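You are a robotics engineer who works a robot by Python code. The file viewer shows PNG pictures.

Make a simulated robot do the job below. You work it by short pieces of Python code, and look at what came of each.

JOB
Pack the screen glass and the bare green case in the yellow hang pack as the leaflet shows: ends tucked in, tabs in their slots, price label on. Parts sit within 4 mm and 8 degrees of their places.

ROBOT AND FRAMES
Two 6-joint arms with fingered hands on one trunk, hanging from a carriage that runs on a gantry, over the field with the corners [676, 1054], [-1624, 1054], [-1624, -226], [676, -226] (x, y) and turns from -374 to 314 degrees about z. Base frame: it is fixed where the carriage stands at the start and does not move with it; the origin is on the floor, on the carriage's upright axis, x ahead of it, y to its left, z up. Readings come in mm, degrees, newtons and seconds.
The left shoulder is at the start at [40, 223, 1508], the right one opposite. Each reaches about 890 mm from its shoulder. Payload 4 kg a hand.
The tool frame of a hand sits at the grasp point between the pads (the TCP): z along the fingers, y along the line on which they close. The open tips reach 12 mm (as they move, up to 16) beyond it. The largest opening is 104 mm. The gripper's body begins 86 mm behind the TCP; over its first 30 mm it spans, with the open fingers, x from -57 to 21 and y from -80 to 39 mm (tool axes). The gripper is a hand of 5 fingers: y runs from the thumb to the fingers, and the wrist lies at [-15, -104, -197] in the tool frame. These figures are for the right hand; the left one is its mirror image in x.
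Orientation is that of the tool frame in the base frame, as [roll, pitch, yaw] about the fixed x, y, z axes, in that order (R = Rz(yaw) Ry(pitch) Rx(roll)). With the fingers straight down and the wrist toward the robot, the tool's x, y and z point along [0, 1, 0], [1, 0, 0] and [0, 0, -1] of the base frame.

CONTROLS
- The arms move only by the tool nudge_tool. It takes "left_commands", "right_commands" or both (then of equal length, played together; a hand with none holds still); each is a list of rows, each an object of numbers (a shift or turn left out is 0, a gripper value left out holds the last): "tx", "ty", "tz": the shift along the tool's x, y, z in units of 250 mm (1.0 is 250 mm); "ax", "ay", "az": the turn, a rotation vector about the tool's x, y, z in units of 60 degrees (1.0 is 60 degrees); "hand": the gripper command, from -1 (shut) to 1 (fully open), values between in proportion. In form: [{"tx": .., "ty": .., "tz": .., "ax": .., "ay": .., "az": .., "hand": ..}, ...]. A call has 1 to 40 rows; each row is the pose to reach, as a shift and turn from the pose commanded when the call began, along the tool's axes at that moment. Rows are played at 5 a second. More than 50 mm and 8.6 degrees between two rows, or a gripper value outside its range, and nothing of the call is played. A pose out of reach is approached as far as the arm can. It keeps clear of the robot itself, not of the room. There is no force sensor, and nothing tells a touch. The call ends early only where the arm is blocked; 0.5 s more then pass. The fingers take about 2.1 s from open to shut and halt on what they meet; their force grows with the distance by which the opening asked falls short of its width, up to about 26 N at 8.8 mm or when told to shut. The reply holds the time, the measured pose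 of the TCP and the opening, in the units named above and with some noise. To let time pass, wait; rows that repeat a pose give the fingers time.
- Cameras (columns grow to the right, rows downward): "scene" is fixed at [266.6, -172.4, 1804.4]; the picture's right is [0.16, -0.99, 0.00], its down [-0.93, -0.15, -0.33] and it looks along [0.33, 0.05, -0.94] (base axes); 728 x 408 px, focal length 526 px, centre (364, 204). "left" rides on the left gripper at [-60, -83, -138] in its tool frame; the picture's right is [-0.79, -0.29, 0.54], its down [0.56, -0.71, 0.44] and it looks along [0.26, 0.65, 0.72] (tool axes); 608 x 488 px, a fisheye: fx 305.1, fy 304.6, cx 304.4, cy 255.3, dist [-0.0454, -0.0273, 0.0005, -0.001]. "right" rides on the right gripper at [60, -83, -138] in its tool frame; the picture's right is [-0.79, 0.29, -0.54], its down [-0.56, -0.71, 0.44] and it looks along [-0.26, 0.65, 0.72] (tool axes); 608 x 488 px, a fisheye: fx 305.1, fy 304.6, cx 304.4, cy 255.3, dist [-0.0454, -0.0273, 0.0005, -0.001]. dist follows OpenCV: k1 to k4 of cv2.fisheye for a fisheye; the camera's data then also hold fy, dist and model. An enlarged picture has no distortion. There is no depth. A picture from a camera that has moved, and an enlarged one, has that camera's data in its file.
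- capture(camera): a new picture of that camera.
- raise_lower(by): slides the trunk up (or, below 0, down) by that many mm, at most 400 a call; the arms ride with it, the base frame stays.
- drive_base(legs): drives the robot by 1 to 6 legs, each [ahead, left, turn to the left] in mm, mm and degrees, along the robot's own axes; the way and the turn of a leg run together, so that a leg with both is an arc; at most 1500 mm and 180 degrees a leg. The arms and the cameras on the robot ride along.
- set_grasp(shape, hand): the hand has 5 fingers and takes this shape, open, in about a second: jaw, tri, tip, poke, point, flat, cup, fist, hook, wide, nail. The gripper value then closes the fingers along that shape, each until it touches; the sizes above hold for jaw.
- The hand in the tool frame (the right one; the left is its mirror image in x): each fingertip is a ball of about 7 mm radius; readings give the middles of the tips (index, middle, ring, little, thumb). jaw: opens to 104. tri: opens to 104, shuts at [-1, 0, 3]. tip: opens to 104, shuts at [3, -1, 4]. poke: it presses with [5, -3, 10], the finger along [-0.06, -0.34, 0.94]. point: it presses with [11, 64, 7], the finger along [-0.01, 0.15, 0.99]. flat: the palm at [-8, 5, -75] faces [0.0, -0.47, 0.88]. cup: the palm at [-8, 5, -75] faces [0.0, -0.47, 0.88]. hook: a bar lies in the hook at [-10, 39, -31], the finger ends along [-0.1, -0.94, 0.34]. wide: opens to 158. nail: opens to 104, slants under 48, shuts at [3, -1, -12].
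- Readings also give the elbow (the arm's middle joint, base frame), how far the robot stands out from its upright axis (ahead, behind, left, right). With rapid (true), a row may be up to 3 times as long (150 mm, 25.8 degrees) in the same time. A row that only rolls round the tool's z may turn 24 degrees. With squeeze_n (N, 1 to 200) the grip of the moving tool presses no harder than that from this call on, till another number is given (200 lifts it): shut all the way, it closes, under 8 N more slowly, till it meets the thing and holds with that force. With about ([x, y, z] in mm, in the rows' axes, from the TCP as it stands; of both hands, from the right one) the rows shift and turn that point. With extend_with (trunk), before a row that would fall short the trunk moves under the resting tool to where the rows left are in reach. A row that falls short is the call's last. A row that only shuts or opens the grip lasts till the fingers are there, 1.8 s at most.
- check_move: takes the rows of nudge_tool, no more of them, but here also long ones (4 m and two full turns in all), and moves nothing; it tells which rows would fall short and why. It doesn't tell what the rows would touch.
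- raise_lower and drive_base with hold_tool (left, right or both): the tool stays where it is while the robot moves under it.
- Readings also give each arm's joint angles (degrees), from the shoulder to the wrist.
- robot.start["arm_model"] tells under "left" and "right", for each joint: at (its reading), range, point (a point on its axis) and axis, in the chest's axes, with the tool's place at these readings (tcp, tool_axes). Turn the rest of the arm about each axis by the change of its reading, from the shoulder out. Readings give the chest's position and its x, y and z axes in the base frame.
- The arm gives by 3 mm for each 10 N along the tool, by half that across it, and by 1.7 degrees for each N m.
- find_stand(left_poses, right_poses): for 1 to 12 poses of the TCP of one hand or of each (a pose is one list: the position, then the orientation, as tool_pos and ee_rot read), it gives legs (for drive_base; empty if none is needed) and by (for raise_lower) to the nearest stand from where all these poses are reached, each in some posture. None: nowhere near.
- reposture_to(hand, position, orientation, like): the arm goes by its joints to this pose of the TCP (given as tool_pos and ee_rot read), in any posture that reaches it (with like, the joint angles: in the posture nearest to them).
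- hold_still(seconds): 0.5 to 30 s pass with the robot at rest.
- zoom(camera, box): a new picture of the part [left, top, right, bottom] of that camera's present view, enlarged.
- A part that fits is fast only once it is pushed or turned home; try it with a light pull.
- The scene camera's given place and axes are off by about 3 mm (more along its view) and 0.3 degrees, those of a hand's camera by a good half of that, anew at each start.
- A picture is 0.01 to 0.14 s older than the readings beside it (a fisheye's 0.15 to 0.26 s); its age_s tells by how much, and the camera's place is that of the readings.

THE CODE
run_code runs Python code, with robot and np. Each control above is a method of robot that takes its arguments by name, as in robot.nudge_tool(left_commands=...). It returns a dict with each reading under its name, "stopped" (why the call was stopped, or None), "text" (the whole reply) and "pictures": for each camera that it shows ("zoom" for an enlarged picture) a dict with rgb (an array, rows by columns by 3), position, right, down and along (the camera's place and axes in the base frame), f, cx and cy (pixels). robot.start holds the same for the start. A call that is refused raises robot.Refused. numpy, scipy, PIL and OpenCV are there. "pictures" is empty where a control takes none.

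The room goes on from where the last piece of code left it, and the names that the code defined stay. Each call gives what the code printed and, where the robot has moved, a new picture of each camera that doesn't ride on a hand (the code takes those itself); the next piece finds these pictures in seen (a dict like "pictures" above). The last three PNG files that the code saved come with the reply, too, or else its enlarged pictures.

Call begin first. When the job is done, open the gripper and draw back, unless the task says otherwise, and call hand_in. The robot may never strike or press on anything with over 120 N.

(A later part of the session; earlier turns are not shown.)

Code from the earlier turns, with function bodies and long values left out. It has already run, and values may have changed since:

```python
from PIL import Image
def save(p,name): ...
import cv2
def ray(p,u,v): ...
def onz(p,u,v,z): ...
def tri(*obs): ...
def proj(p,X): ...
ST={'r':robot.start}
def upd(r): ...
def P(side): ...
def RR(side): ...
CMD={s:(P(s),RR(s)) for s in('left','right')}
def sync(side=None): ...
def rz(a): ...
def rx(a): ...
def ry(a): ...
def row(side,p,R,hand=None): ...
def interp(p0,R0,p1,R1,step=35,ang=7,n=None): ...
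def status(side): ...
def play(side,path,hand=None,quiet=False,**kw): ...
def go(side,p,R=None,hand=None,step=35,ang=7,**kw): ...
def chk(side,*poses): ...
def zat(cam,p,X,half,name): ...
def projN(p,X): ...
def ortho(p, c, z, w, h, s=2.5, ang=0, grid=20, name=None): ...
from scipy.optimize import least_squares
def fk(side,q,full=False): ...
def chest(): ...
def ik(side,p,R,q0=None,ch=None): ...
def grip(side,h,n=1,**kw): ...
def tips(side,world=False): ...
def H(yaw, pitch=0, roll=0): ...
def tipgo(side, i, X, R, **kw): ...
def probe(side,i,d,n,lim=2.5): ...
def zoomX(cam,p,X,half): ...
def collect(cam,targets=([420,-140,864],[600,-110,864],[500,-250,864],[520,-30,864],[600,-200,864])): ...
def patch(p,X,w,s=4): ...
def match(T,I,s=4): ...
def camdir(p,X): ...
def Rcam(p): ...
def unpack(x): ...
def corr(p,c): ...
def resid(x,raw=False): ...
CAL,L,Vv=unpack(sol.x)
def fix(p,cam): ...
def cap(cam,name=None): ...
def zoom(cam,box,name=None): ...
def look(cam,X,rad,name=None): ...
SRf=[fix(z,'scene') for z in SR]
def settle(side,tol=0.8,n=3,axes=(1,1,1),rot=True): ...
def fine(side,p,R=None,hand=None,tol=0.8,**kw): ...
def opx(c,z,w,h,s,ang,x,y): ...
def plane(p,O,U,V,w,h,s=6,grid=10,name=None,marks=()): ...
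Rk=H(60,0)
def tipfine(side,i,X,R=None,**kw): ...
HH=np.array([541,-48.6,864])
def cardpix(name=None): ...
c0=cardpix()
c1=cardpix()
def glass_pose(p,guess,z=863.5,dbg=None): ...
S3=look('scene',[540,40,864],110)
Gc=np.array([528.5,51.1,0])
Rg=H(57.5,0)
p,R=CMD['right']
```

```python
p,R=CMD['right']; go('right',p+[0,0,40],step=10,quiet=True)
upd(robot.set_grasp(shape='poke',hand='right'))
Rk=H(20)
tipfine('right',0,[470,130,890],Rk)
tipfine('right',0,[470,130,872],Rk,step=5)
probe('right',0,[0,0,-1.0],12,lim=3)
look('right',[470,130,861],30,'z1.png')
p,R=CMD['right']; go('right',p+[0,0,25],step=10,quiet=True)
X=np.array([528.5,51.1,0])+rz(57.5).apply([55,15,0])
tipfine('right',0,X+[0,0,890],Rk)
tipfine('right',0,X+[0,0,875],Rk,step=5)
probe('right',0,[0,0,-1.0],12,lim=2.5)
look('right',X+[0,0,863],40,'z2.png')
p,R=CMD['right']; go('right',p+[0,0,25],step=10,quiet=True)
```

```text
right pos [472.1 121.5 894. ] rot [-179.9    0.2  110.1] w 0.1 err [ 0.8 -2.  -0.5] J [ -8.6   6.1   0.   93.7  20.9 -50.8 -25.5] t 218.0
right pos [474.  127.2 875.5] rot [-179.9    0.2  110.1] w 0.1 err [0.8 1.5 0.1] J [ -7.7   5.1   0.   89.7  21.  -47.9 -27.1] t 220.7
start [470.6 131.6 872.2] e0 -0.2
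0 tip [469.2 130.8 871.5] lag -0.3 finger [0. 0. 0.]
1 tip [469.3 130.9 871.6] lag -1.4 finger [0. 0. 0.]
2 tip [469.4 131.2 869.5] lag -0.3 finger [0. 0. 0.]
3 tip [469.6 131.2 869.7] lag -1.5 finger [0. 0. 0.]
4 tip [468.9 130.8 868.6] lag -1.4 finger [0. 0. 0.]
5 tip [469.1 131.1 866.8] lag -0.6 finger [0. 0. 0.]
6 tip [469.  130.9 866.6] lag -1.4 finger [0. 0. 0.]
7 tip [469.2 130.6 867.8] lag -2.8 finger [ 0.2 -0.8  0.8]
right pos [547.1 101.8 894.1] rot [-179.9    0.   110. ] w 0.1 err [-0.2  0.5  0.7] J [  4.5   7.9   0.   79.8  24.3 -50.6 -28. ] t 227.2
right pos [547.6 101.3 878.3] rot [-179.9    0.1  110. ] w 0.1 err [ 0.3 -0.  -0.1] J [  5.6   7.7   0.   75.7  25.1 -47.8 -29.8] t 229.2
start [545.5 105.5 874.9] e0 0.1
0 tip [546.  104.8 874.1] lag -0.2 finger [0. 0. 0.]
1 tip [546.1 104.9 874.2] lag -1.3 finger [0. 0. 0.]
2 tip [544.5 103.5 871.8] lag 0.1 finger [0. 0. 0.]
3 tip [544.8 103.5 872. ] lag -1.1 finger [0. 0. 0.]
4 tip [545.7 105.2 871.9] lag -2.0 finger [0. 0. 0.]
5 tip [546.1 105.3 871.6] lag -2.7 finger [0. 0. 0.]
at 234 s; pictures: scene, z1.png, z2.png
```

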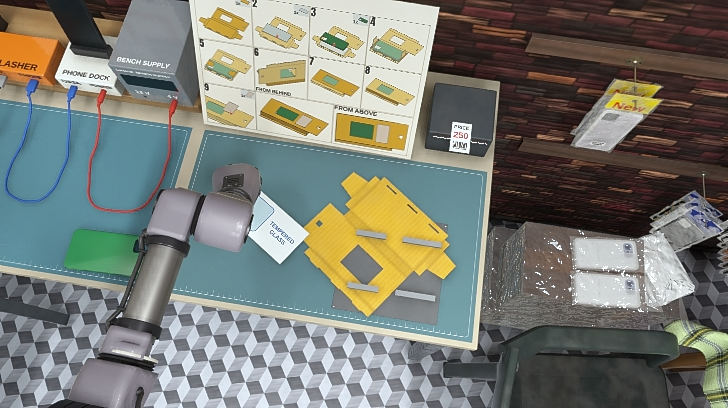

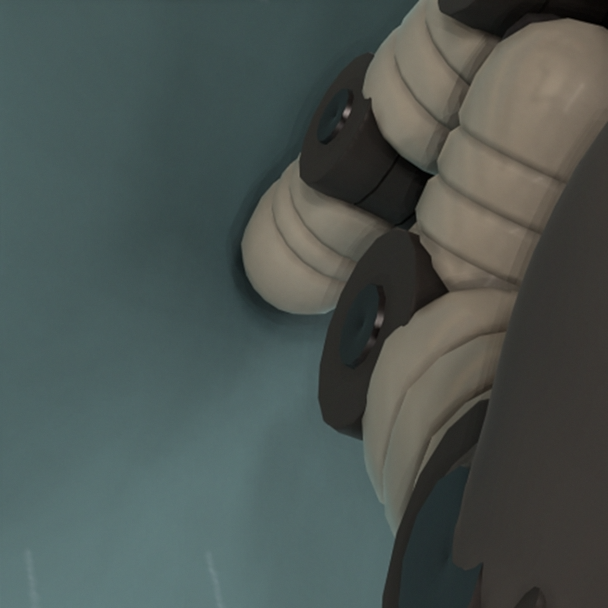

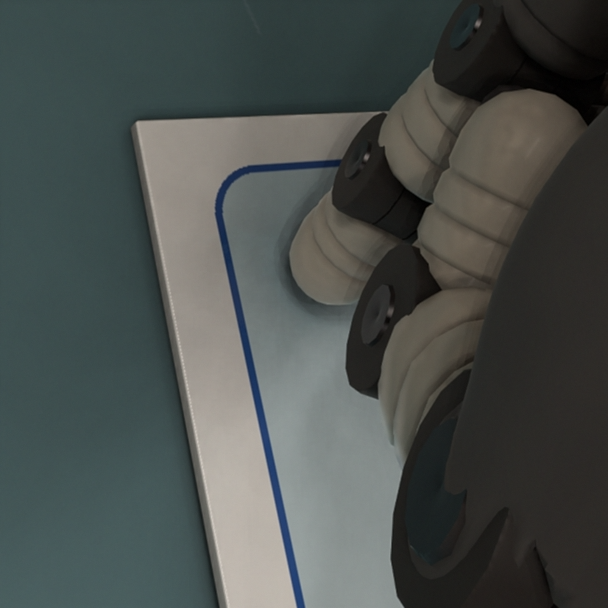

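```python
UV=np.array([(78,-109.5),(37.5,-28),(-27.5,-28),(92.5,8.5),(127.5,33),(-86,101.5),(-135.5,67),(-135.5,33),(-100,9),(-122,-9),(-70.5,92.5),(-45,92.5),(-16,92.5),(9,92.5),(38,92.5),(60,-110.5),(-100,91)])
def cardX(u,v,z=0,fr=None):
    o,a=CF if fr is None else fr
    return np.array([o[0],o[1],0])+rz(a).apply([v,-u,0])+[0,0,z]
s_=least_squares(lambda x:np.array([cardX(u,v,0,(x[:2],x[2]))[:2]-L[i,:2] for i,(u,v) in enumerate(UV)]).ravel(),[520,-167,-35.5])
CF=(s_.x[:2],s_.x[2]); print(CF,np.abs(s_.fun).max())
go('right',[500,50,950],H(20),quiet=True)
upd(robot.drive_base(legs=[[60,-200,0]])); sync(); print(chest()[0])
Rk=H(30)
X=cardX(-112,4,868.3); print(X,ik('right',X,Rk))
tipfine('right',0,X+[0,0,25],Rk)
tipfine('right',0,X,Rk,step=6)
c0=cardpix(); z0=look('right',cardX(-90,-30,864),60,'z1.png')
d=cardX(0,-1)-cardX(0,0)
probe('right',0,d*2,10,lim=5)
z1=look('right',cardX(-90,-30,864),60,'z2.png')
```

```text
(array([ 521.5, -167.6]), np.float64(-35.52035059222217)) 1.373572162225912
[ 113.6  196.4 1506.9]
[589.9 -78.7 868.3] (array([  4.9,   7.8,   0. ,  75.8,  32.1, -50.8, -42.3]), 3.4253847334908704e-13)
right pos [593.1 -82.9 897.2] rot [-179.8    0.2  119.9] w 0.1 err [ 0.7 -0.3  0.5] J [  4.1   8.5   0.   81.7  30.5 -55.3 -38.8] t 237.7
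right pos [592.2 -80.9 871.2] rot [-179.8    0.2  119.8] w 0.1 err [-0.2  1.7 -0.5] J [  5.3   8.    0.   75.8  31.8 -51.1 -41.9] t 241.2
start [589.6 -77.1 867.7] e0 1.1
0 tip [588.5 -76.7 867.2] lag -1.5 finger [-1.  -0.1 -0.3]
1 tip [587.  -75.3 868.5] lag -1.2 finger [-0.1  0.4  0.8]
2 tip [586.4 -74.2 869.1] lag -2.0 finger [-0.1  0.4  0.8]
3 tip [585.  -73.8 868.5] lag -1.9 finger [1.  0.7 0.3]
4 tip [584.9 -72.1 867.9] lag -3.2 finger [ 1.   1.5 -0.8]
5 tip [584.8 -71.9 868.7] lag -5.1 finger [1.  1.5 0.2]
at 245 s; pictures: scene, z1.png, z2.png
```

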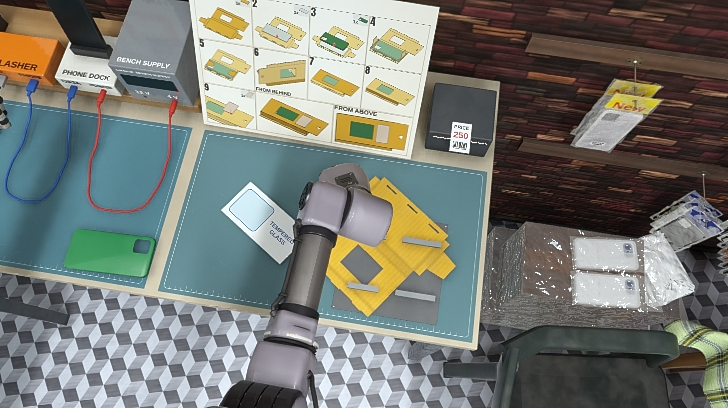

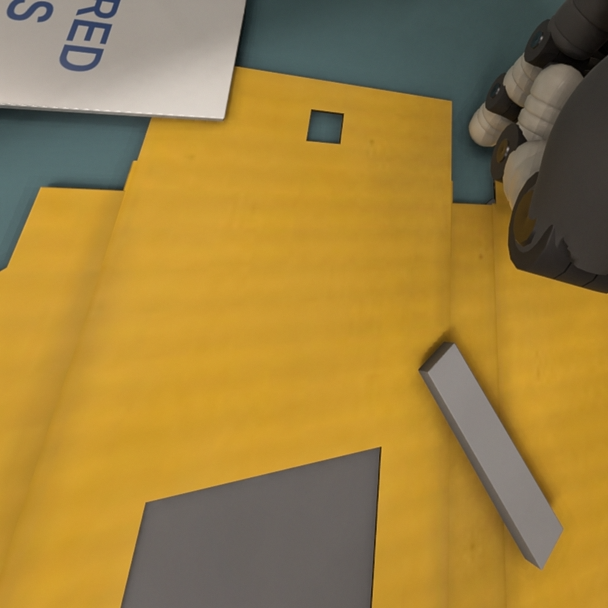

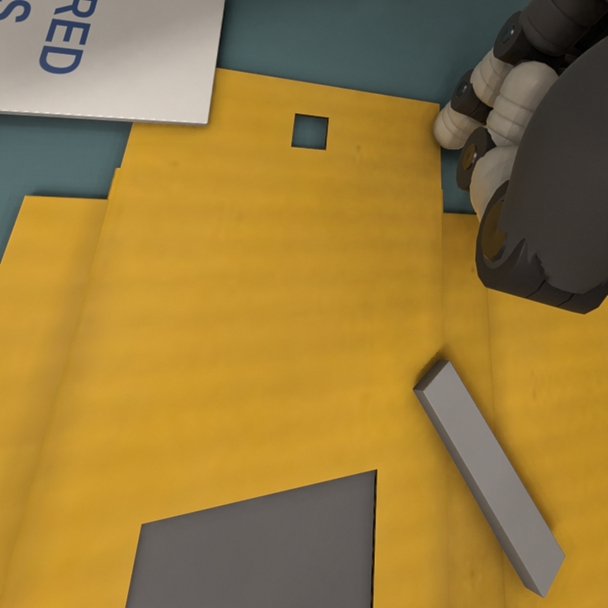

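```python
def cardshift(idx=(0,3,12,13,14,15),p=None):
    if p is None: p=look('scene',[520,-210,864],130)
    out=[]
    for i in idx:
        I=patch(p,L[i],34)
        T=None
        for z in SRf:
            T=patch(z,L[i],16)
            if T is not None: break
        if I is None or T is None: continue
        d,sc=match(T,I)
        if sc>0.8: out.append((i,np.round(d[:2],2).tolist()))
    print(out)
cardshift()
p,R=CMD['right']; go('right',p-d*8,step=4,quiet=True); p,R=CMD['right']; go('right',p+[0,0,30],step=10)
cardshift()
```

```text
[(3, [-0.03, 0.28]), (12, [0.05, 0.15]), (13, [0.05, 0.21]), (14, [0.01, 0.23])]
right pos [587.6 -79.4 901.4] rot [-179.8    0.3  119.8] w 0.1 err [-1.6  0.8 -0.3] J [  2.8   8.4   0.   84.1  29.9 -56.  -37.8] t 247.0
[(3, [-0.02, 0.31]), (12, [-0.04, 0.09]), (13, [0.1, 0.15]), (14, [0.02, 0.16])]
at 247 s; pictures: scene, 464_zoom.png, 468_zoom.png
```

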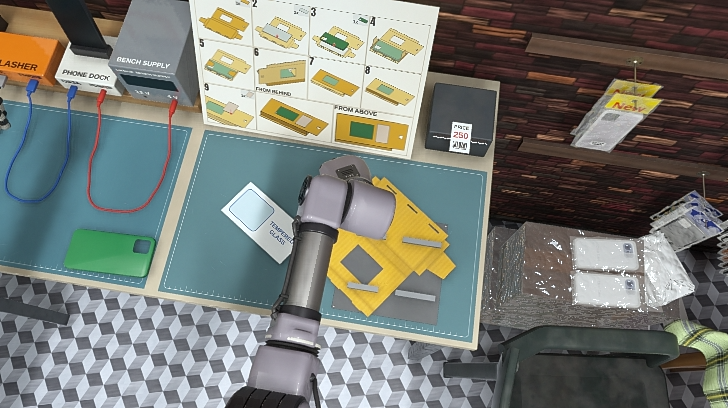

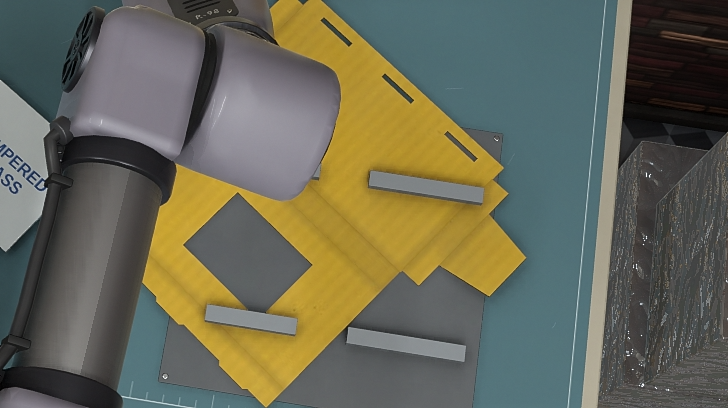

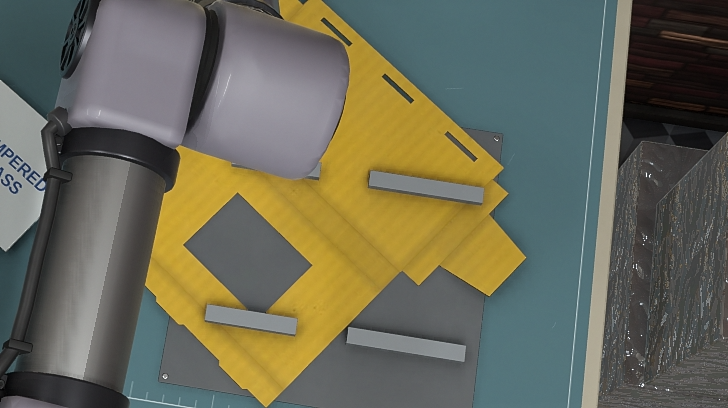

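```python
p,R=CMD['right']; go('right',p+[-20,0,30],quiet=True)
upd(robot.set_grasp(shape='nail',hand='right'))
print(ik('left',[520,320,915],H(-55,35)))
go('left',[540,400,980],H(-50,25),quiet=True)
go('left',[520,320,915],H(-55,35))
Rn=H(54.5,-6)
go('right',[600,-100,920],Rn,hand=-0.15); grip('right',-0.15,3); print(ST['r']['right_grip_width'],tips('right'))
tipfine('right',0,cardX(-148,50,885),Rn)
tipfine('right',0,cardX(-148,50,873),Rn,step=4)
probe('right',0,[0,0,-1.0],8,lim=2.2); print(tips('right',True)[[0,4]])
look('left',cardX(-130,50,868),35,'z1.png'); look('right',cardX(-130,50,868),35,'z2.png')
```

```text
(array([ -8.4,   8.1,   0. ,  87.2,  84. , -53.9, -90.9]), 8.039619339430976e-13)
left pos [523.7 321.6 917. ] rot [144.9  -0.3  34.9] w 0.1 err [3.7 1.6 2. ] J [ -8.2   8.6   0.   87.4  84.1 -54.1 -90.7] t 251.1
right pos [601.1 -99.8 919.8] rot [-174.    -0.2  144.8] w 50.5 err [ 1.1  0.2 -0.2] J [ 13.2  12.2   0.   76.2  38.9 -73.7 -61.7] t 252.3
42.0 [[  9.2  27.9 -11.7]
 [-10.6  -2.9 -46.8]
 [-25.8  -7.5 -54.9]
 [-42.3 -10.  -61.8]
 [  1.4 -30.  -12.9]]
right pos [ 637.1 -106.8  875. ] rot [-174.     0.   144.6] w 42.4 err [-1.8 -1.7 -1.3] J [ 24.8  10.7   0.   51.7  40.2 -64.3 -71.7] t 255.7
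right pos [ 638.1 -105.6  864.6] rot [-174.2    0.   144.7] w 42.4 err [-0.8 -0.5  0.3] J [ 26.8  10.3   0.   46.3  40.8 -61.8 -74.2] t 257.4
start [647.1 -77.  873.3] e0 -0.2
0 tip [647.9 -76.3 873.6] lag -1.3 finger [0. 0. 0.]
1 tip [648.1 -76.4 869.7] lag 1.6 finger [0. 0. 0.]
2 tip [648.3 -78.4 869.2] lag 1.1 finger [0. 0. 0.]
3 tip [647.3 -77.3 868.4] lag 0.8 finger [0. 0. 0.]
4 tip [649.  -78.7 868.8] lag -0.5 finger [0. 0. 0.]
5 tip [649.2 -78.6 868.9] lag -1.6 finger [0. 0. 0.]
6 tip [648.9 -77.  867.6] lag -1.3 finger [0. 0. 0.]
7 tip [648.3 -77.2 868.5] lag -3.2 finger [0. 0. 0.]
[[ 648.3  -77.2  868.5]
 [ 621.3 -128.5  875.6]]
at 261 s; pictures: scene, z1.png, z2.png
```

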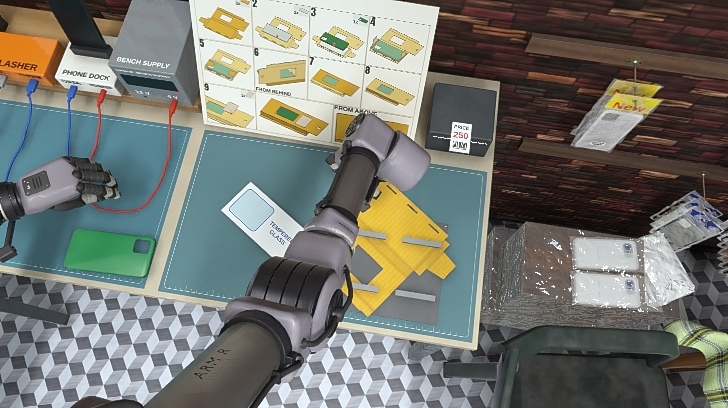

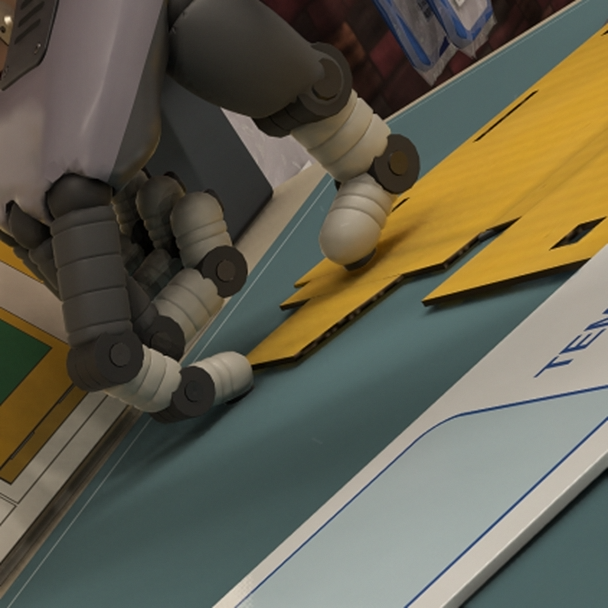

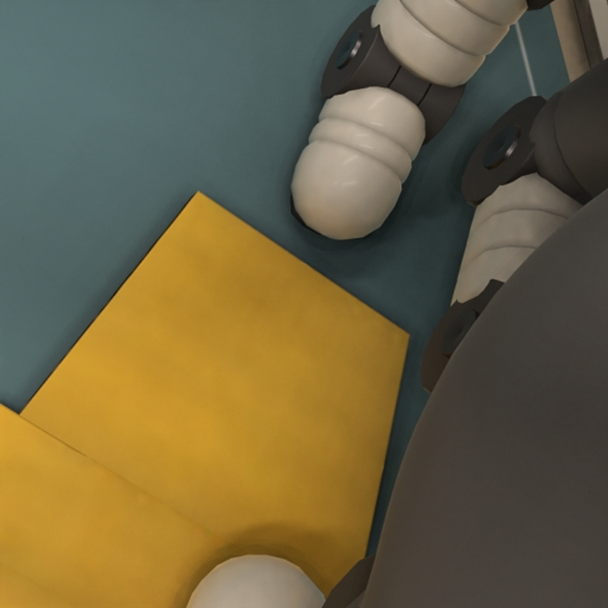

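```python
def uvz(X,fr=None):
    o,a=CF if fr is None else fr
    d=rz(-a).apply(np.array(X,float)-[o[0],o[1],0]); return np.stack([-d[...,1],d[...,0],d[...,2]],-1)
Uv=cardX(1,0)-cardX(0,0);Vv_=cardX(0,1)-cardX(0,0);Zv=np.array([0,0,1.])
def rel(side,d,step=3,**kw):
    p,R=CMD[side]; return go(side,p+np.array(d,float),step=step,quiet=True,**kw)
def side_view(X,rad=30,cam='left',U=None,w=70,h=40):
    z=look(cam,X,rad*1.5); return plane(z,X,Uv if U is None else U,Zv,w,h,8)
rel('right',Zv*1.2)
ims=[]
for k in range(4):
    rel('right',Uv*2.7); print(uvz(tips('right',True)[0]),tips('right')[0],uvz(P('right'))-uvz(CMD['right'][0]))
ims.append(side_view(cardX(-125,50,870)))
look('right',cardX(-130,50,868),35,'z2.png')
rel('right',Zv*7+Uv*0.5,step=1.5); upd(robot.hold_still(seconds=0.5)); print(uvz(tips('right',True)[0]))
ims.append(side_view(cardX(-125,50,870)))
Image.fromarray(np.vstack(ims)).save('z1.png')
```

```text
[-144.9   49.1  867.2] [  9.5  28.1 -11.2] [ 0.5 -0.5  1.5]
[-141.8   49.4  867.4] [  9.6  27.8 -12.2] [ 0.7 -0.1  0.6]
[-142.    50.3  865.9] [  8.6  29.6 -11.3] [-0.5 -0.2  0.2]
[-141.9   51.5  866.2] [  8.7  29.5 -10.8] [-3.3  1.2  0.9]
[-139.7   50.6  873.4]
at 266 s; pictures: scene, z2.png, z1.png
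```

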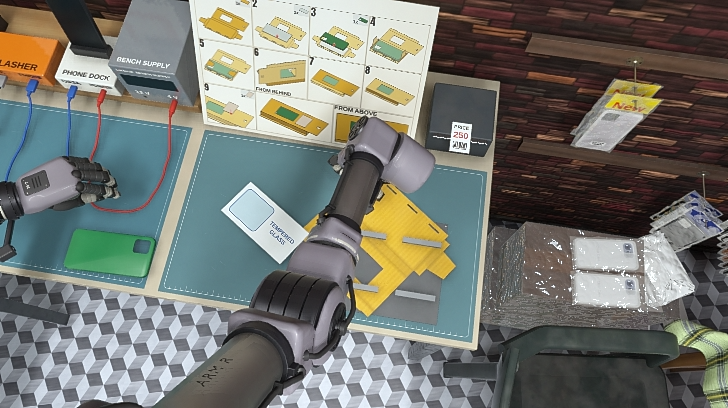

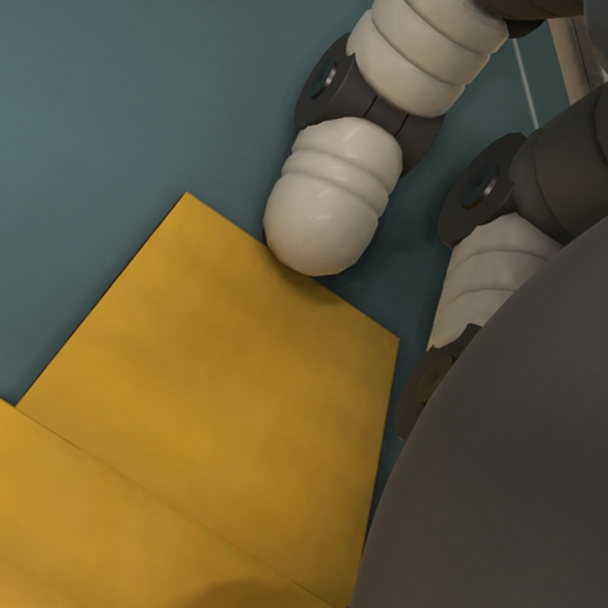

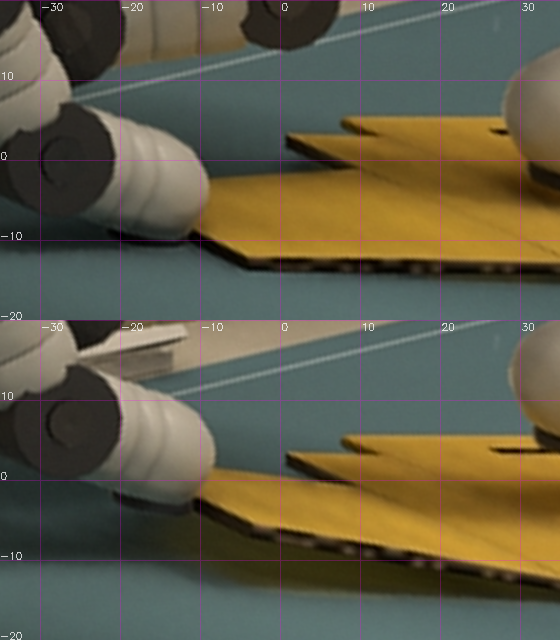

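```python
rel('right',-Zv*5,step=2); rel('right',-Uv*10+Zv*2,step=3); rel('right',Zv*20,step=8)
tipfine('right',0,cardX(-134,-35,885),Rn)
tipfine('right',0,cardX(-134,-35,871),Rn,step=4)
probe('right',0,[0,0,-1.0],4,lim=2.0)
for k in range(4):
    rel('right',Uv*2.5); print(uvz(tips('right',True)[0]),tips('right')[0],uvz(P('right'))-uvz(CMD['right'][0]))
ims=[side_view(cardX(-105,-35,870))]
for k in range(4):
    rel('right',Zv*2+Uv*0.3); print(uvz(tips('right',True)[0]),tips('right')[0],uvz(P('right'))-uvz(CMD['right'][0]))
upd(robot.hold_still(seconds=0.5))
ims.append(side_view(cardX(-105,-35,870)))
Image.fromarray(np.vstack(ims)).save('z1.png')
look('right',cardX(-90,-35,868),70,'z2.png')
```

```text
right pos [559.9 -66.  876.2] rot [-174.    -0.1  144.7] w 41.4 err [-0.9 -0.2 -0. ] J [  6.8   8.    0.   77.3  35.5 -68.3 -63.1] t 271.9
right pos [560.9 -64.3 862.9] rot [-174.1    0.   144.7] w 41.4 err [0.1 1.5 0.7] J [  7.9   7.6   0.   73.7  35.8 -66.2 -64.8] t 274.4
start [570.9 -36.5 871.7] e0 -0.7
0 tip [571.1 -37.6 869.4] lag 1.3 finger [0. 0. 0.]
1 tip [572.7 -37.5 869.7] lag 0.0 finger [0. 0. 0.]
2 tip [570.6 -38.  868.4] lag 0.3 finger [0. 0. 0.]
3 tip [572.4 -37.4 868. ] lag -0.3 finger [0. 0. 0.]
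[-133.7  -36.1  867.4] [  9.3  28.8 -12.3] [-0.6  0.5 -0. ]
[-131.5  -36.8  867.8] [  8.4  28.8 -12.3] [-1.  -1.2  0.3]
[-129.9  -36.3  866.8] [  8.4  28.8 -12.3] [-1.9 -0.6 -0.7]
[-127.9  -37.2  867.3] [  9.9  28.7 -11.6] [-2.6 -0.1  0.5]
[-127.3  -35.2  866.9] [  8.5  30.1 -10.7] [-0.9  0.5 -0.8]
[-127.5  -36.6  868.8] [  8.5  30.1 -10.7] [-1.4 -0.9 -0.8]
[-127.5  -36.2  868.6] [  8.5  30.1 -10.7] [-1.7 -0.5 -2.9]
[-121.6  -35.9  876.1] [  8.3  25.4 -13. ] [-0.6 -0.4 -0.4]
at 282 s; pictures: scene, z1.png, z2.png
```

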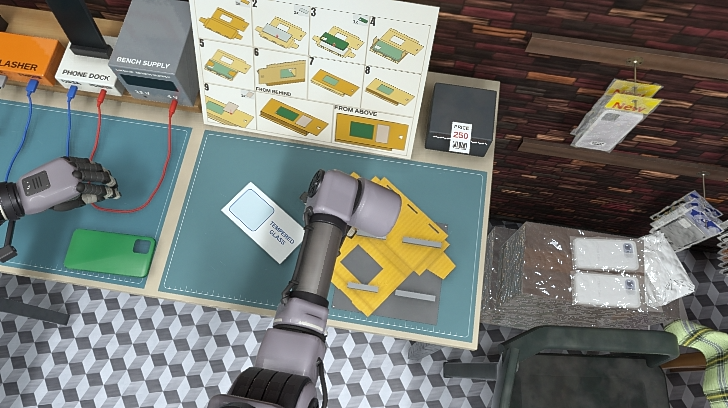

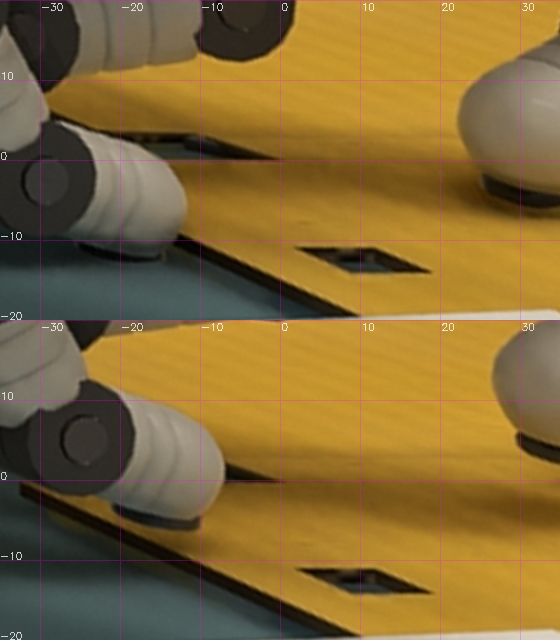

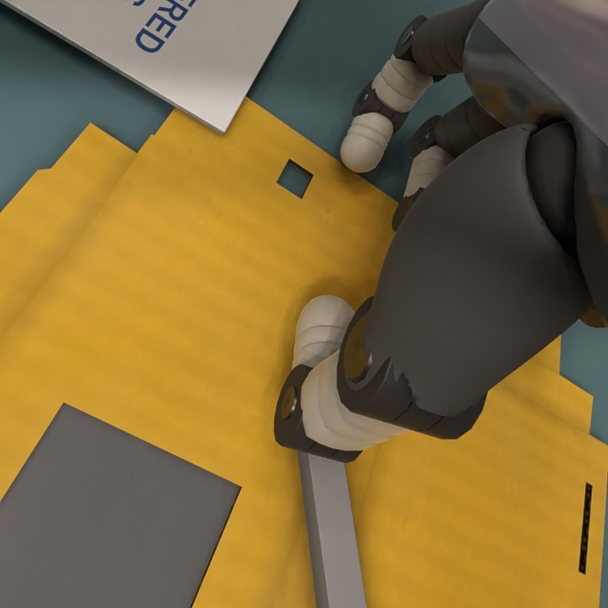

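```python
rel('right',Zv*30,step=10)
upd(robot.set_grasp(shape='poke',hand='right'))
Rk=H(45)
tipfine('right',0,cardX(-114,-22,890),Rk)
tipfine('right',0,cardX(-114,-22,874),Rk,step=5)
lp=cap('left')
def obs(): 
    return [fix(zoomX('left',lp,X,45),'left') for X in (cardX(-105,-35,864),cardX(-20,-95,864),cardX(-90,70,864))]
FE=[cardX(-111,-51.5,864),cardX(-122,-9,864),cardX(-86,-109.5,864),cardX(-27.5,-75,864),cardX(78,-109.5,864),cardX(-135.5,33,864),cardX(-100,9,864),np.array([428,-122.7,871.]),np.array([395.5,-104,864.])]
def flow(z0,z1,pts,r=14):
    out=[]
    for X in pts:
        best=None
        for a,b in zip(z0,z1):
            u,v=proj(a,X);u=int(u);v=int(v)
            if 40<u<a['rgb'].shape[1]-40 and 40<v<a['rgb'].shape[0]-40:
                T=cv2.GaussianBlur(a['rgb'],(0,0),1).astype(np.float32)[v-r:v+r+1,u-r:u+r+1];I=cv2.GaussianBlur(b['rgb'],(0,0),1).astype(np.float32)[v-r-24:v+r+25,u-r-24:u+r+25]
                d,sc=match(T,I,1)
                if d is not None and sc>0.8:
                    dz=proj(a,X+Zv)-proj(a,X); best=round(float(d[:2]@dz/(dz@dz)),2); break
        out.append(best)
    return out
o0=obs()
for k in range(7):
    rel('right',-Zv*1.5); upd(robot.hold_still(seconds=0.5)); o1=obs()
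    print(uvz(tips('right',True)[0]),'lag',round(P('right')[2]-CMD['right'][0][2],1),flow(o0,o1,FE))
Image.fromarray(np.vstack([np.hstack([z['rgb'] for z in o]) for o in (o0,o1)])).save('z1.png')
rel('right',Zv*20,step=5)
```

```text
right pos [568.9 -71.3 895.6] rot [-180.    -0.1  134.9] w 0.0 err [-1.6 -1.5  0.3] J [  3.1  10.5   0.   83.5  39.8 -62.5 -54.2] t 287.8
right pos [572.9 -66.3 876.7] rot [180.   0. 135.] w 0.0 err [-0.2 -0.2 -0.2] J [  4.8   9.4   0.   78.5  39.9 -60.  -56.8] t 289.5
[-113.2  -21.7  874.6] lag 2.1 [0.08, 0.06, 0.08, 0.09, 0.08, 0.1, 0.24, 0.03, 0.08]
[-113.1  -24.   872.8] lag 1.7 [0.12, 0.07, -0.1, 0.05, -0.03, -0.1, 0.7, -0.04, -0.02]
[-113.3  -22.8  871.1] lag 0.5 [0.27, 0.2, 0.0, 0.08, 0.12, 0.05, 0.06, 0.06, 0.07]
[-111.9  -21.5  869.5] lag 1.9 [0.38, 0.18, -0.06, 0.27, 0.14, -0.07, 0.16, 0.08, 0.09]
[-112.3  -22.7  871.8] lag 4.8 [0.29, 0.21, -0.0, 0.34, 0.15, -0.13, 0.01, 0.09, 0.08]
[-113.   -22.3  870.4] lag 6.1 [0.6, 0.34, 0.06, 0.66, 0.3, 0.16, 0.13, 0.27, 0.17]
[-112.7  -21.7  871.4] lag 7.8 [0.57, 0.31, 0.02, 0.68, 0.15, -0.01, 0.14, 0.07, -0.0]
at 298 s; pictures: scene, z1.png
```

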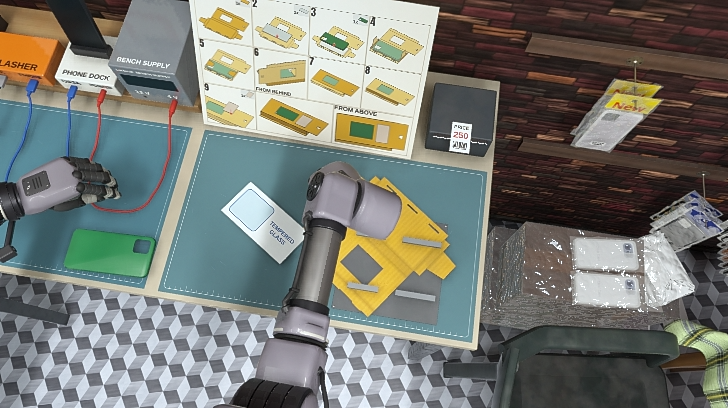

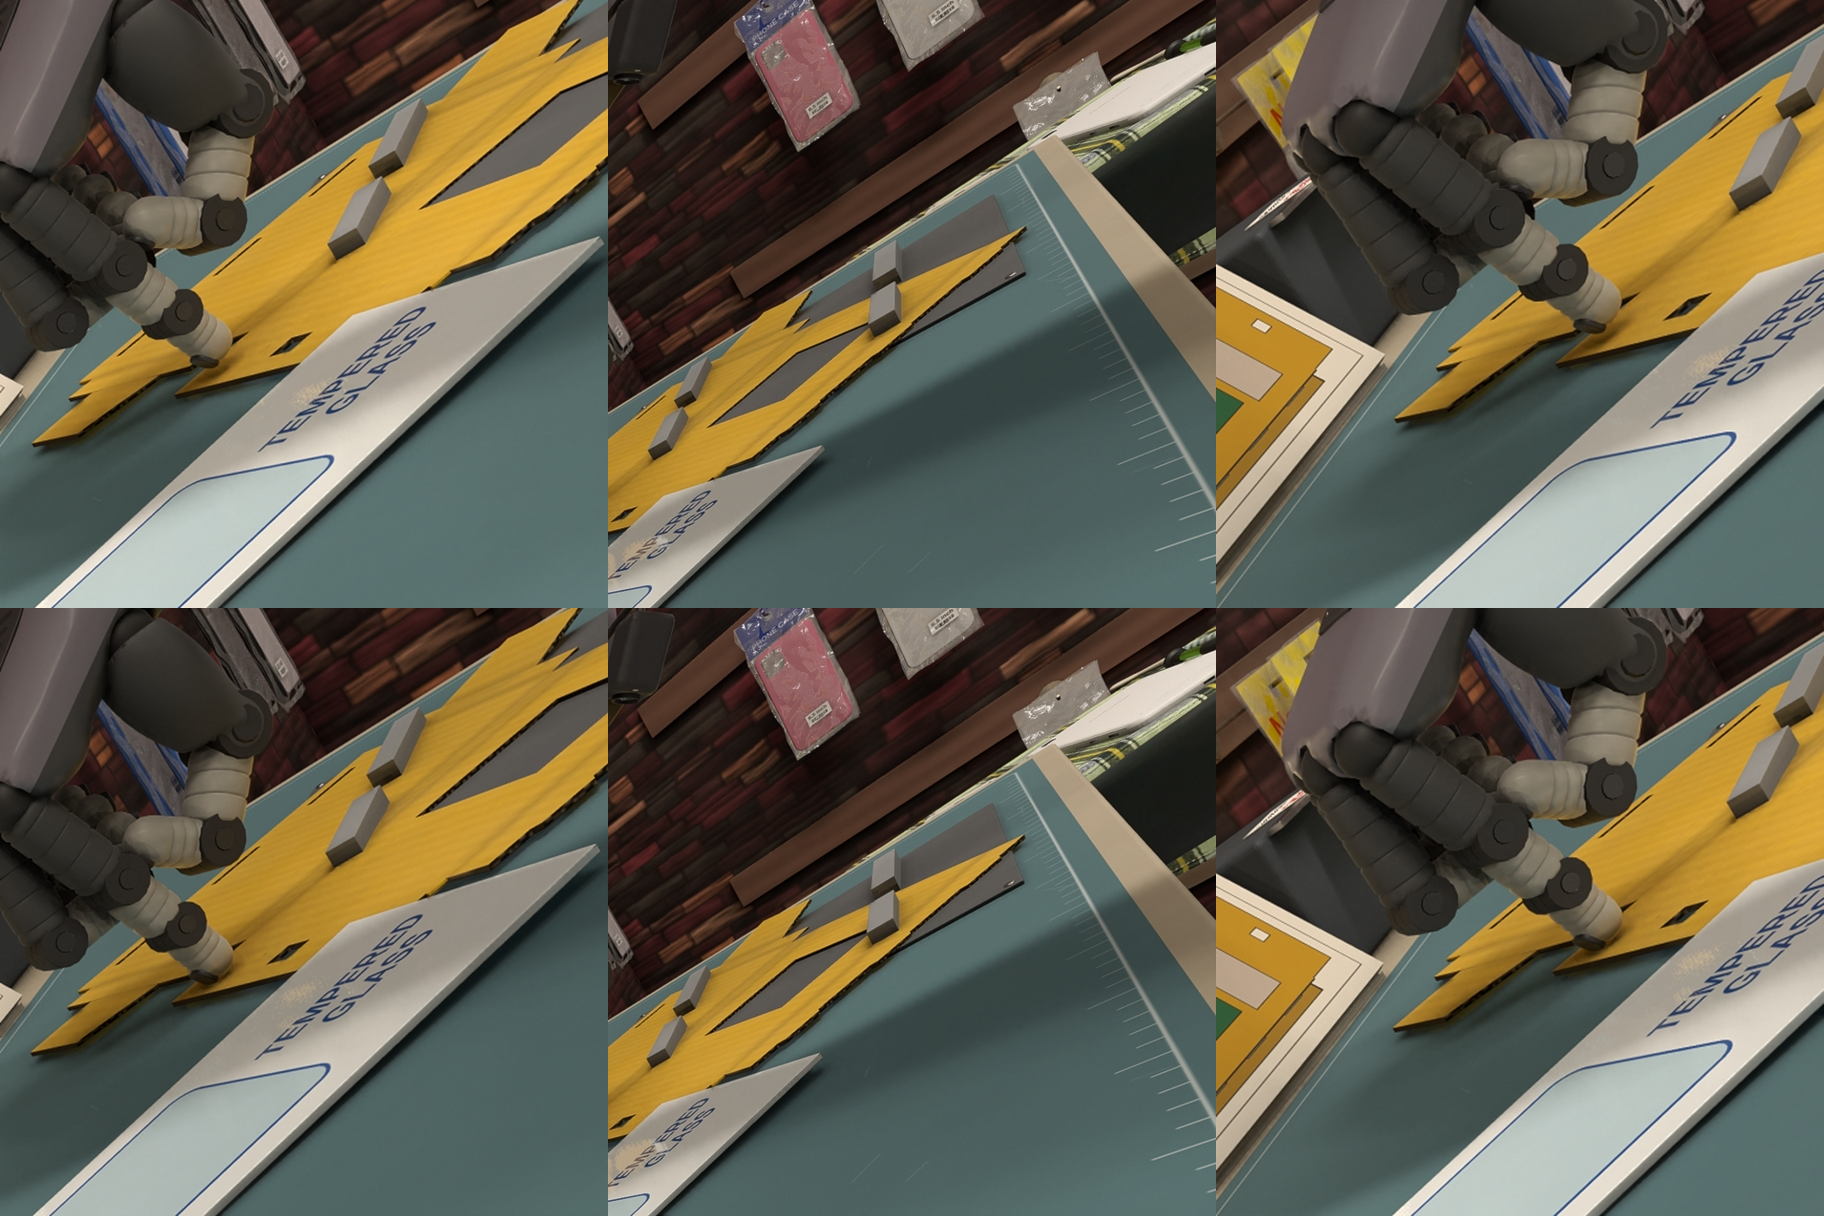

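```python
g=np.array([528.5,51.1,0]); ax=rz(57.5).apply([1,0,0])
X=g-ax*(78+10)
tipfine('right',0,X+[0,0,890],Rk)
tipfine('right',0,X+[0,0,868.6],Rk,step=5)
for k in range(4):
    rel('right',ax*3); print(tips('right',True)[0],P('right')-CMD['right'][0])
look('right',X+[0,0,864],60,'z1.png')
```

```text
right pos [484.8 -26.3 893.4] rot [-180.     0.1  134.9] w 0.0 err [ 0.1  0.  -0.1] J [-11.5   5.1   0.   98.9  33.4 -62.1 -51.9] t 300.0
right pos [484.2 -25.6 872.4] rot [180.   0. 135.] w 0.0 err [-0.5  0.7  0.3] J [-10.5   4.7   0.   94.3  34.1 -59.2 -54.4] t 301.4
[483.9 -18.6 869.4] [1.1 2.  0.8]
[485.1 -15.8 870. ] [0.7 2.2 1.4]
[486.2 -15.2 868.6] [0.2 0.3 0. ]
[487.1 -11.8 870.1] [-0.5  1.2  1.5]
at 304 s; pictures: scene, z1.png
```

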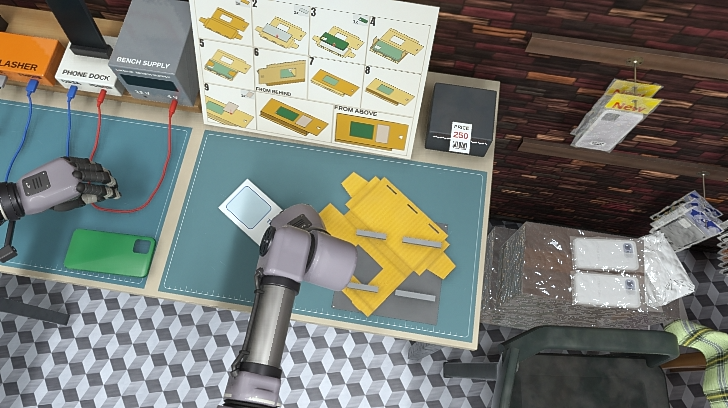

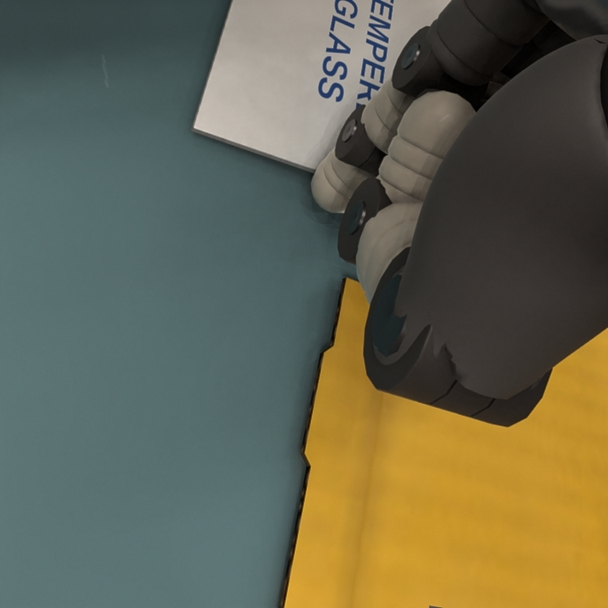

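```python
rel('right',ax*42-Zv*0.7,step=4); print(tips('right',True)[0])
rel('right',-ax*5,step=5); rel('right',Zv*30,step=10)
go('right',[480,-140,960],H(20),quiet=True)
upd(robot.hold_still(seconds=0.6))
S3=look('scene',[550,80,864],110)
gp=glass_pose(S3,[550,80],z=864,dbg='z1.png'); print(gp)
cs=[gp[0]+rz(gp[1]).apply([a*38.9,b*78,0]) for a,b in((-1,-1),(-1,1),(1,1),(1,-1))]
GL=[look('left',c,20) for c in cs[:3]]
Image.fromarray(np.hstack([z['rgb'] for z in GL])).save('z2.png')
```

```text
[509.6  23.3 867.7]
(array([554.5,  92.3, 864. ]), np.float64(-33.302287659582106), [77.6, 157.1])
at 311 s; pictures: scene, z1.png, z2.png
```

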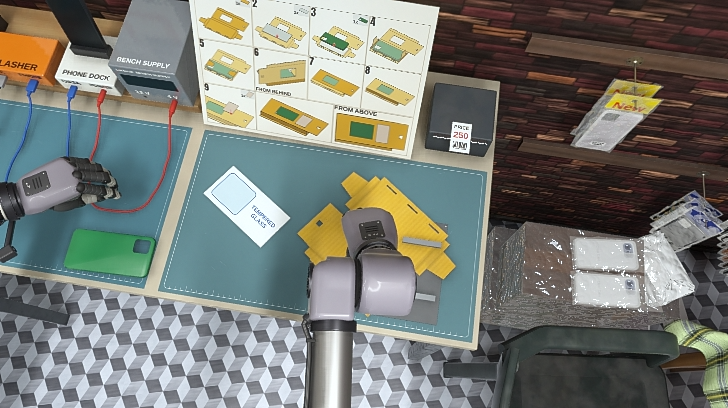

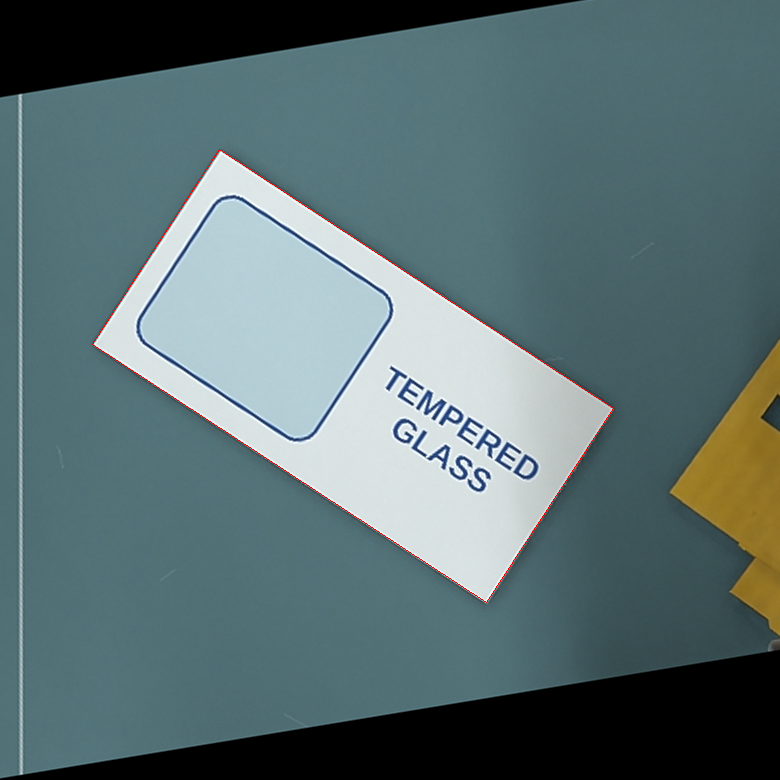

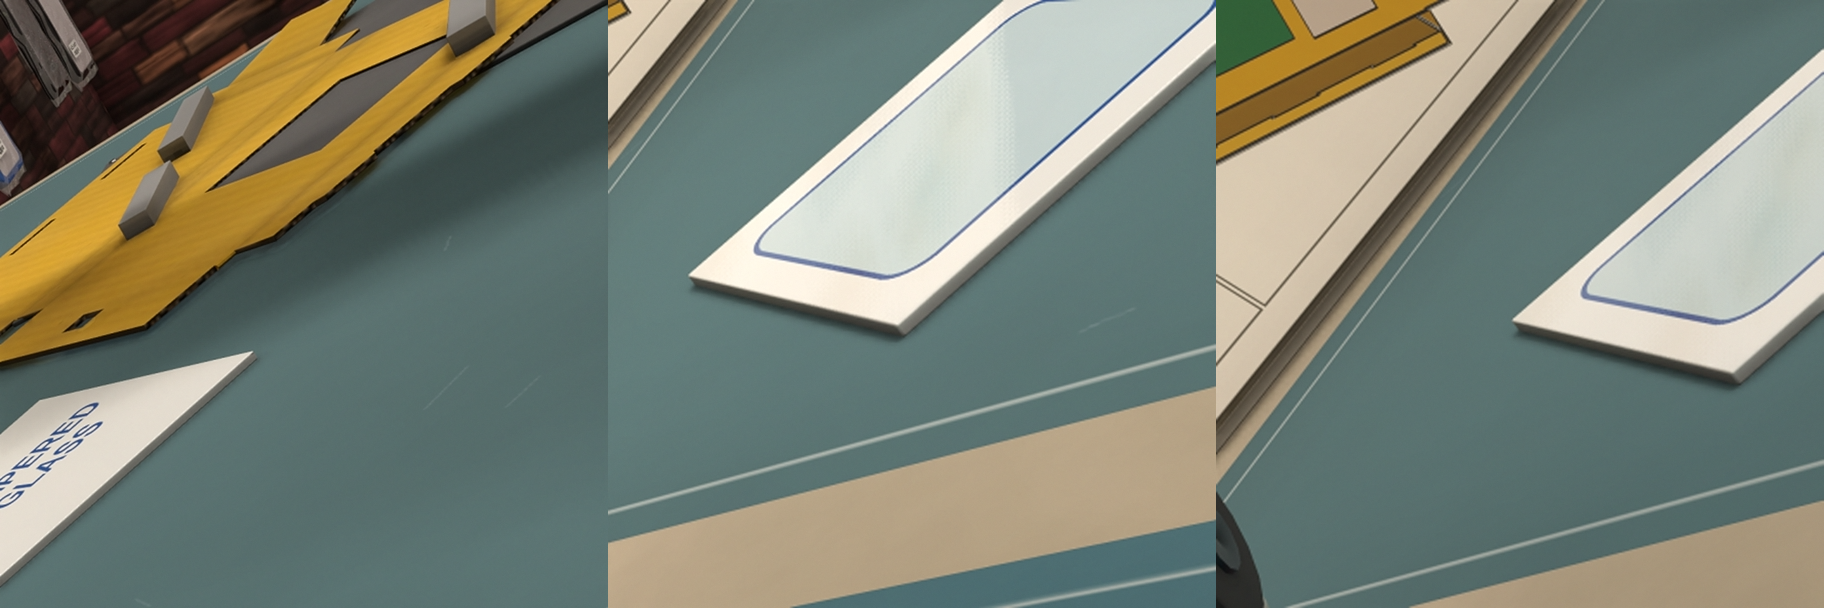

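```python
for (x,y),(z,u,v) in (((220,150),(GL[1],81,276)),((93.5,345),(GL[1],293,324)),((487,602),(GL[0],252,351))):
    X=opx([550,80],864,260,260,3,0,x,y); print(X,tri((S3,*proj(S3,X)),(z,u,v)))
X=opx([550,80],864,260,260,3,0,93.5,345); print(tri((S3,*proj(S3,X)),(GL[1],297,335)))
X=opx([550,80],864,260,260,3,0,670,492); print('tab',tri((S3,*proj(S3,X)),(GL[0],146,326)))
upd(robot.set_grasp(shape='nail',hand='right'))
go('right',[510,-50,915],Rn,hand=-0.15,quiet=True); grip('right',-0.15,3)
tipfine('right',0,cardX(-134,-86,885),Rn)
tipfine('right',0,cardX(-134,-86,871),Rn,step=4)
probe('right',0,[0,0,-1.0],4,lim=2.0)
for k in range(4):
    rel('right',Uv*2.5); print(uvz(tips('right',True)[0]),tips('right')[0],uvz(P('right'))-uvz(CMD['right'][0]))
ims=[side_view(cardX(-105,-86,870))]
for k in range(4):
    rel('right',Zv*2+Uv*0.2); print(uvz(tips('right',True)[0]),tips('right')[0],uvz(P('right'))-uvz(CMD['right'][0]))
    if k in(1,3): upd(robot.hold_still(seconds=0.5)); ims.append(side_view(cardX(-105,-86,870)))
Image.fromarray(np.vstack(ims)).save('z1.png')
look('left',cardX(-50,-60,868),90,'z2.png')
```

```text
[630.  136.7 864. ] (array([630.9, 137.4, 862. ]), [0.1, 0.1])
[565.  178.8 864. ] (array([565.8, 179.7, 862. ]), [0.1, 0.1])
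[479.3  47.7 864. ] (array([479.9,  48.1, 862.2]), [0.1, 0.1])
(array([566.1, 180.2, 860.4]), [0.1, 0.1])
tab (array([516. , -13.2, 862.7]), [0.4, 0.4])
right pos [518.6 -36.7 875.7] rot [-173.9   -0.1  144.6] w 41.0 err [-0.1 -0.  -1.8] J [ -0.8   4.5   0.   86.8  31.2 -69.2 -60.6] t 317.1
right pos [519.3 -36.5 862.9] rot [-173.9   -0.1  144.6] w 41.0 err [ 0.6  0.2 -0.6] J [ -0.1   4.4   0.   83.7  31.6 -67.2 -62.1] t 318.2
start [529.9  -8.3 870.6] e0 0.4
0 tip [529.7  -8.4 869.7] lag -0.1 finger [0. 0. 0.]
1 tip [529.7  -8.6 869.4] lag -0.8 finger [0. 0. 0.]
2 tip [528.4  -8.5 866.4] lag 1.2 finger [0. 0. 0.]
3 tip [528.7  -8.8 865.8] lag 0.7 finger [0. 0. 0.]
[-130.2  -86.5  866.8] [  7.6  28.2 -10.5] [ 1.3 -0.4 -0.1]
[-130.   -86.   865.7] [  7.6  28.2 -10.5] [-1.   0.1 -1.2]
[-128.2  -87.2  867.3] [  9.   28.7 -10.4] [-1.2  0.2  0.5]
[-127.2  -86.8  866.8] [  9.2  29.4 -11.3] [-1.9  0.8 -0.9]
[-125.4  -87.2  867.2] [  9.   29.3 -10.7] [-0.5  0.2 -1.8]
[-125.9  -85.8  868.4] [  8.7  30.1 -10.3] [-0.4  1.3 -2.1]
[-125.3  -86.4  869.2] [  9.1  29.9 -11.1] [-0.   1.1 -3.9]
[-123.2  -88.   876.4] [  8.3  28.  -11.6] [-0.1 -1.2  0.3]
at 327 s; pictures: scene, z1.png, z2.png
```

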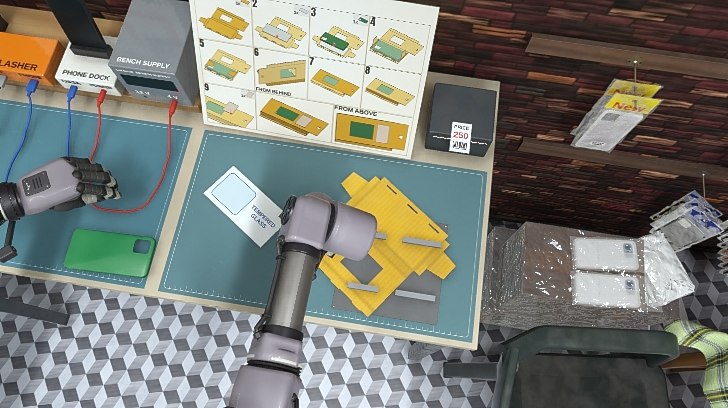

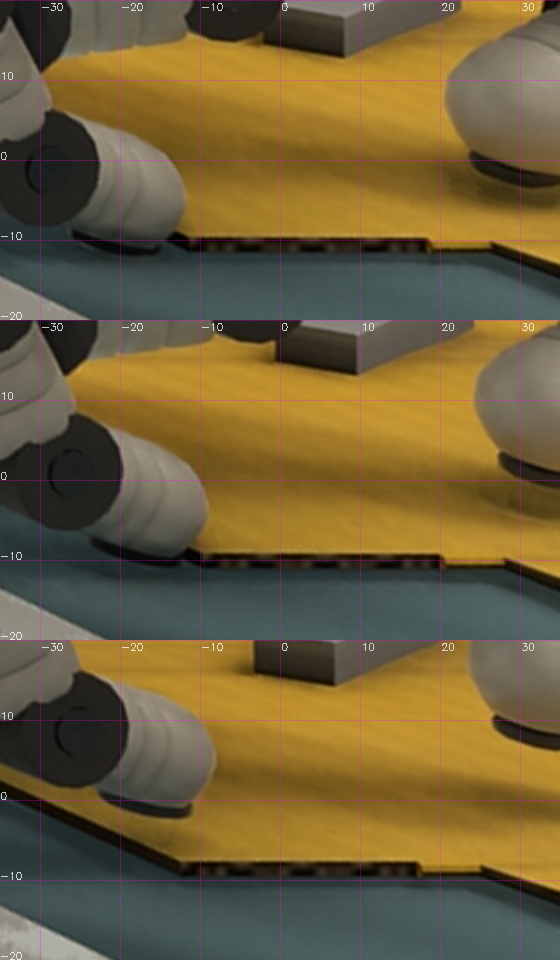

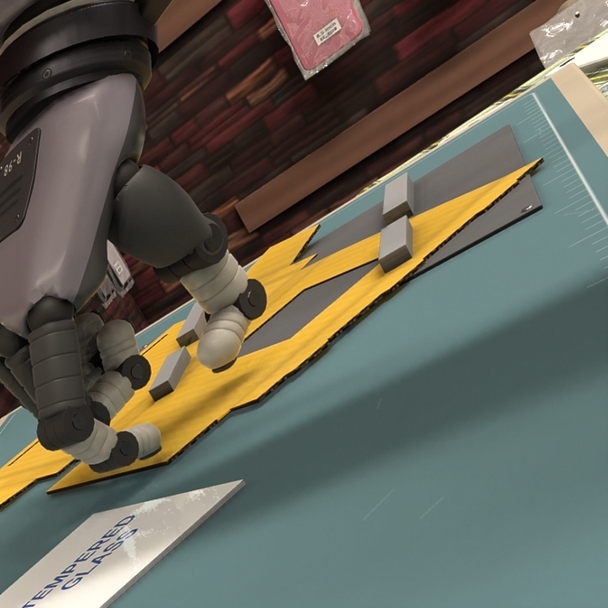

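```python
rel('right',Zv*30,step=10)
upd(robot.set_grasp(shape='poke',hand='right'))
Rk=H(10)
tipfine('right',0,cardX(36,-1,900),Rk)
tipfine('right',0,cardX(36,-1,874),Rk,step=5)
def two():
    a=look('right',cardX(-65,5,864),35); b=look('left',cardX(-65,5,864),35); return np.hstack([a['rgb'],b['rgb']])
ims=[two()]
for k in range(6):
    rel('right',-Zv*1.5); upd(robot.hold_still(seconds=0.5))
    print(uvz(tips('right',True)[0]),'lag',round(P('right')[2]-CMD['right'][0][2],1))
    if k in (3,5): ims.append(two())
Image.fromarray(np.vstack(ims)).save('z1.png')
cap('right','z2.png')
```

```text
right pos [ 500.  -202.6  903.7] rot [-179.8    0.   100.2] w 0.0 err [-0.4 -0.9  0.2] J [-15.   24.6   0.   94.1  31.9 -42.4 -12.5] t 333.8
right pos [ 499.9 -200.7  876.5] rot [-179.9   -0.1  100.2] w 0.0 err [-0.5  0.8 -0.2] J [-12.9  22.5   0.   88.2  33.2 -39.4 -16.9] t 335.3
[ 37.8  -2.1 872.5] lag 0.0
[ 37.3  -0.9 871.8] lag 0.8
[ 37.5  -1.  871.1] lag 1.9
[ 37.7  -0.2 871.4] lag 3.4
[ 42.4  -8.3 871.8] lag 1.3
[ 42.2  -8.3 871.9] lag 2.9
at 342 s; pictures: scene, z1.png, z2.png
```

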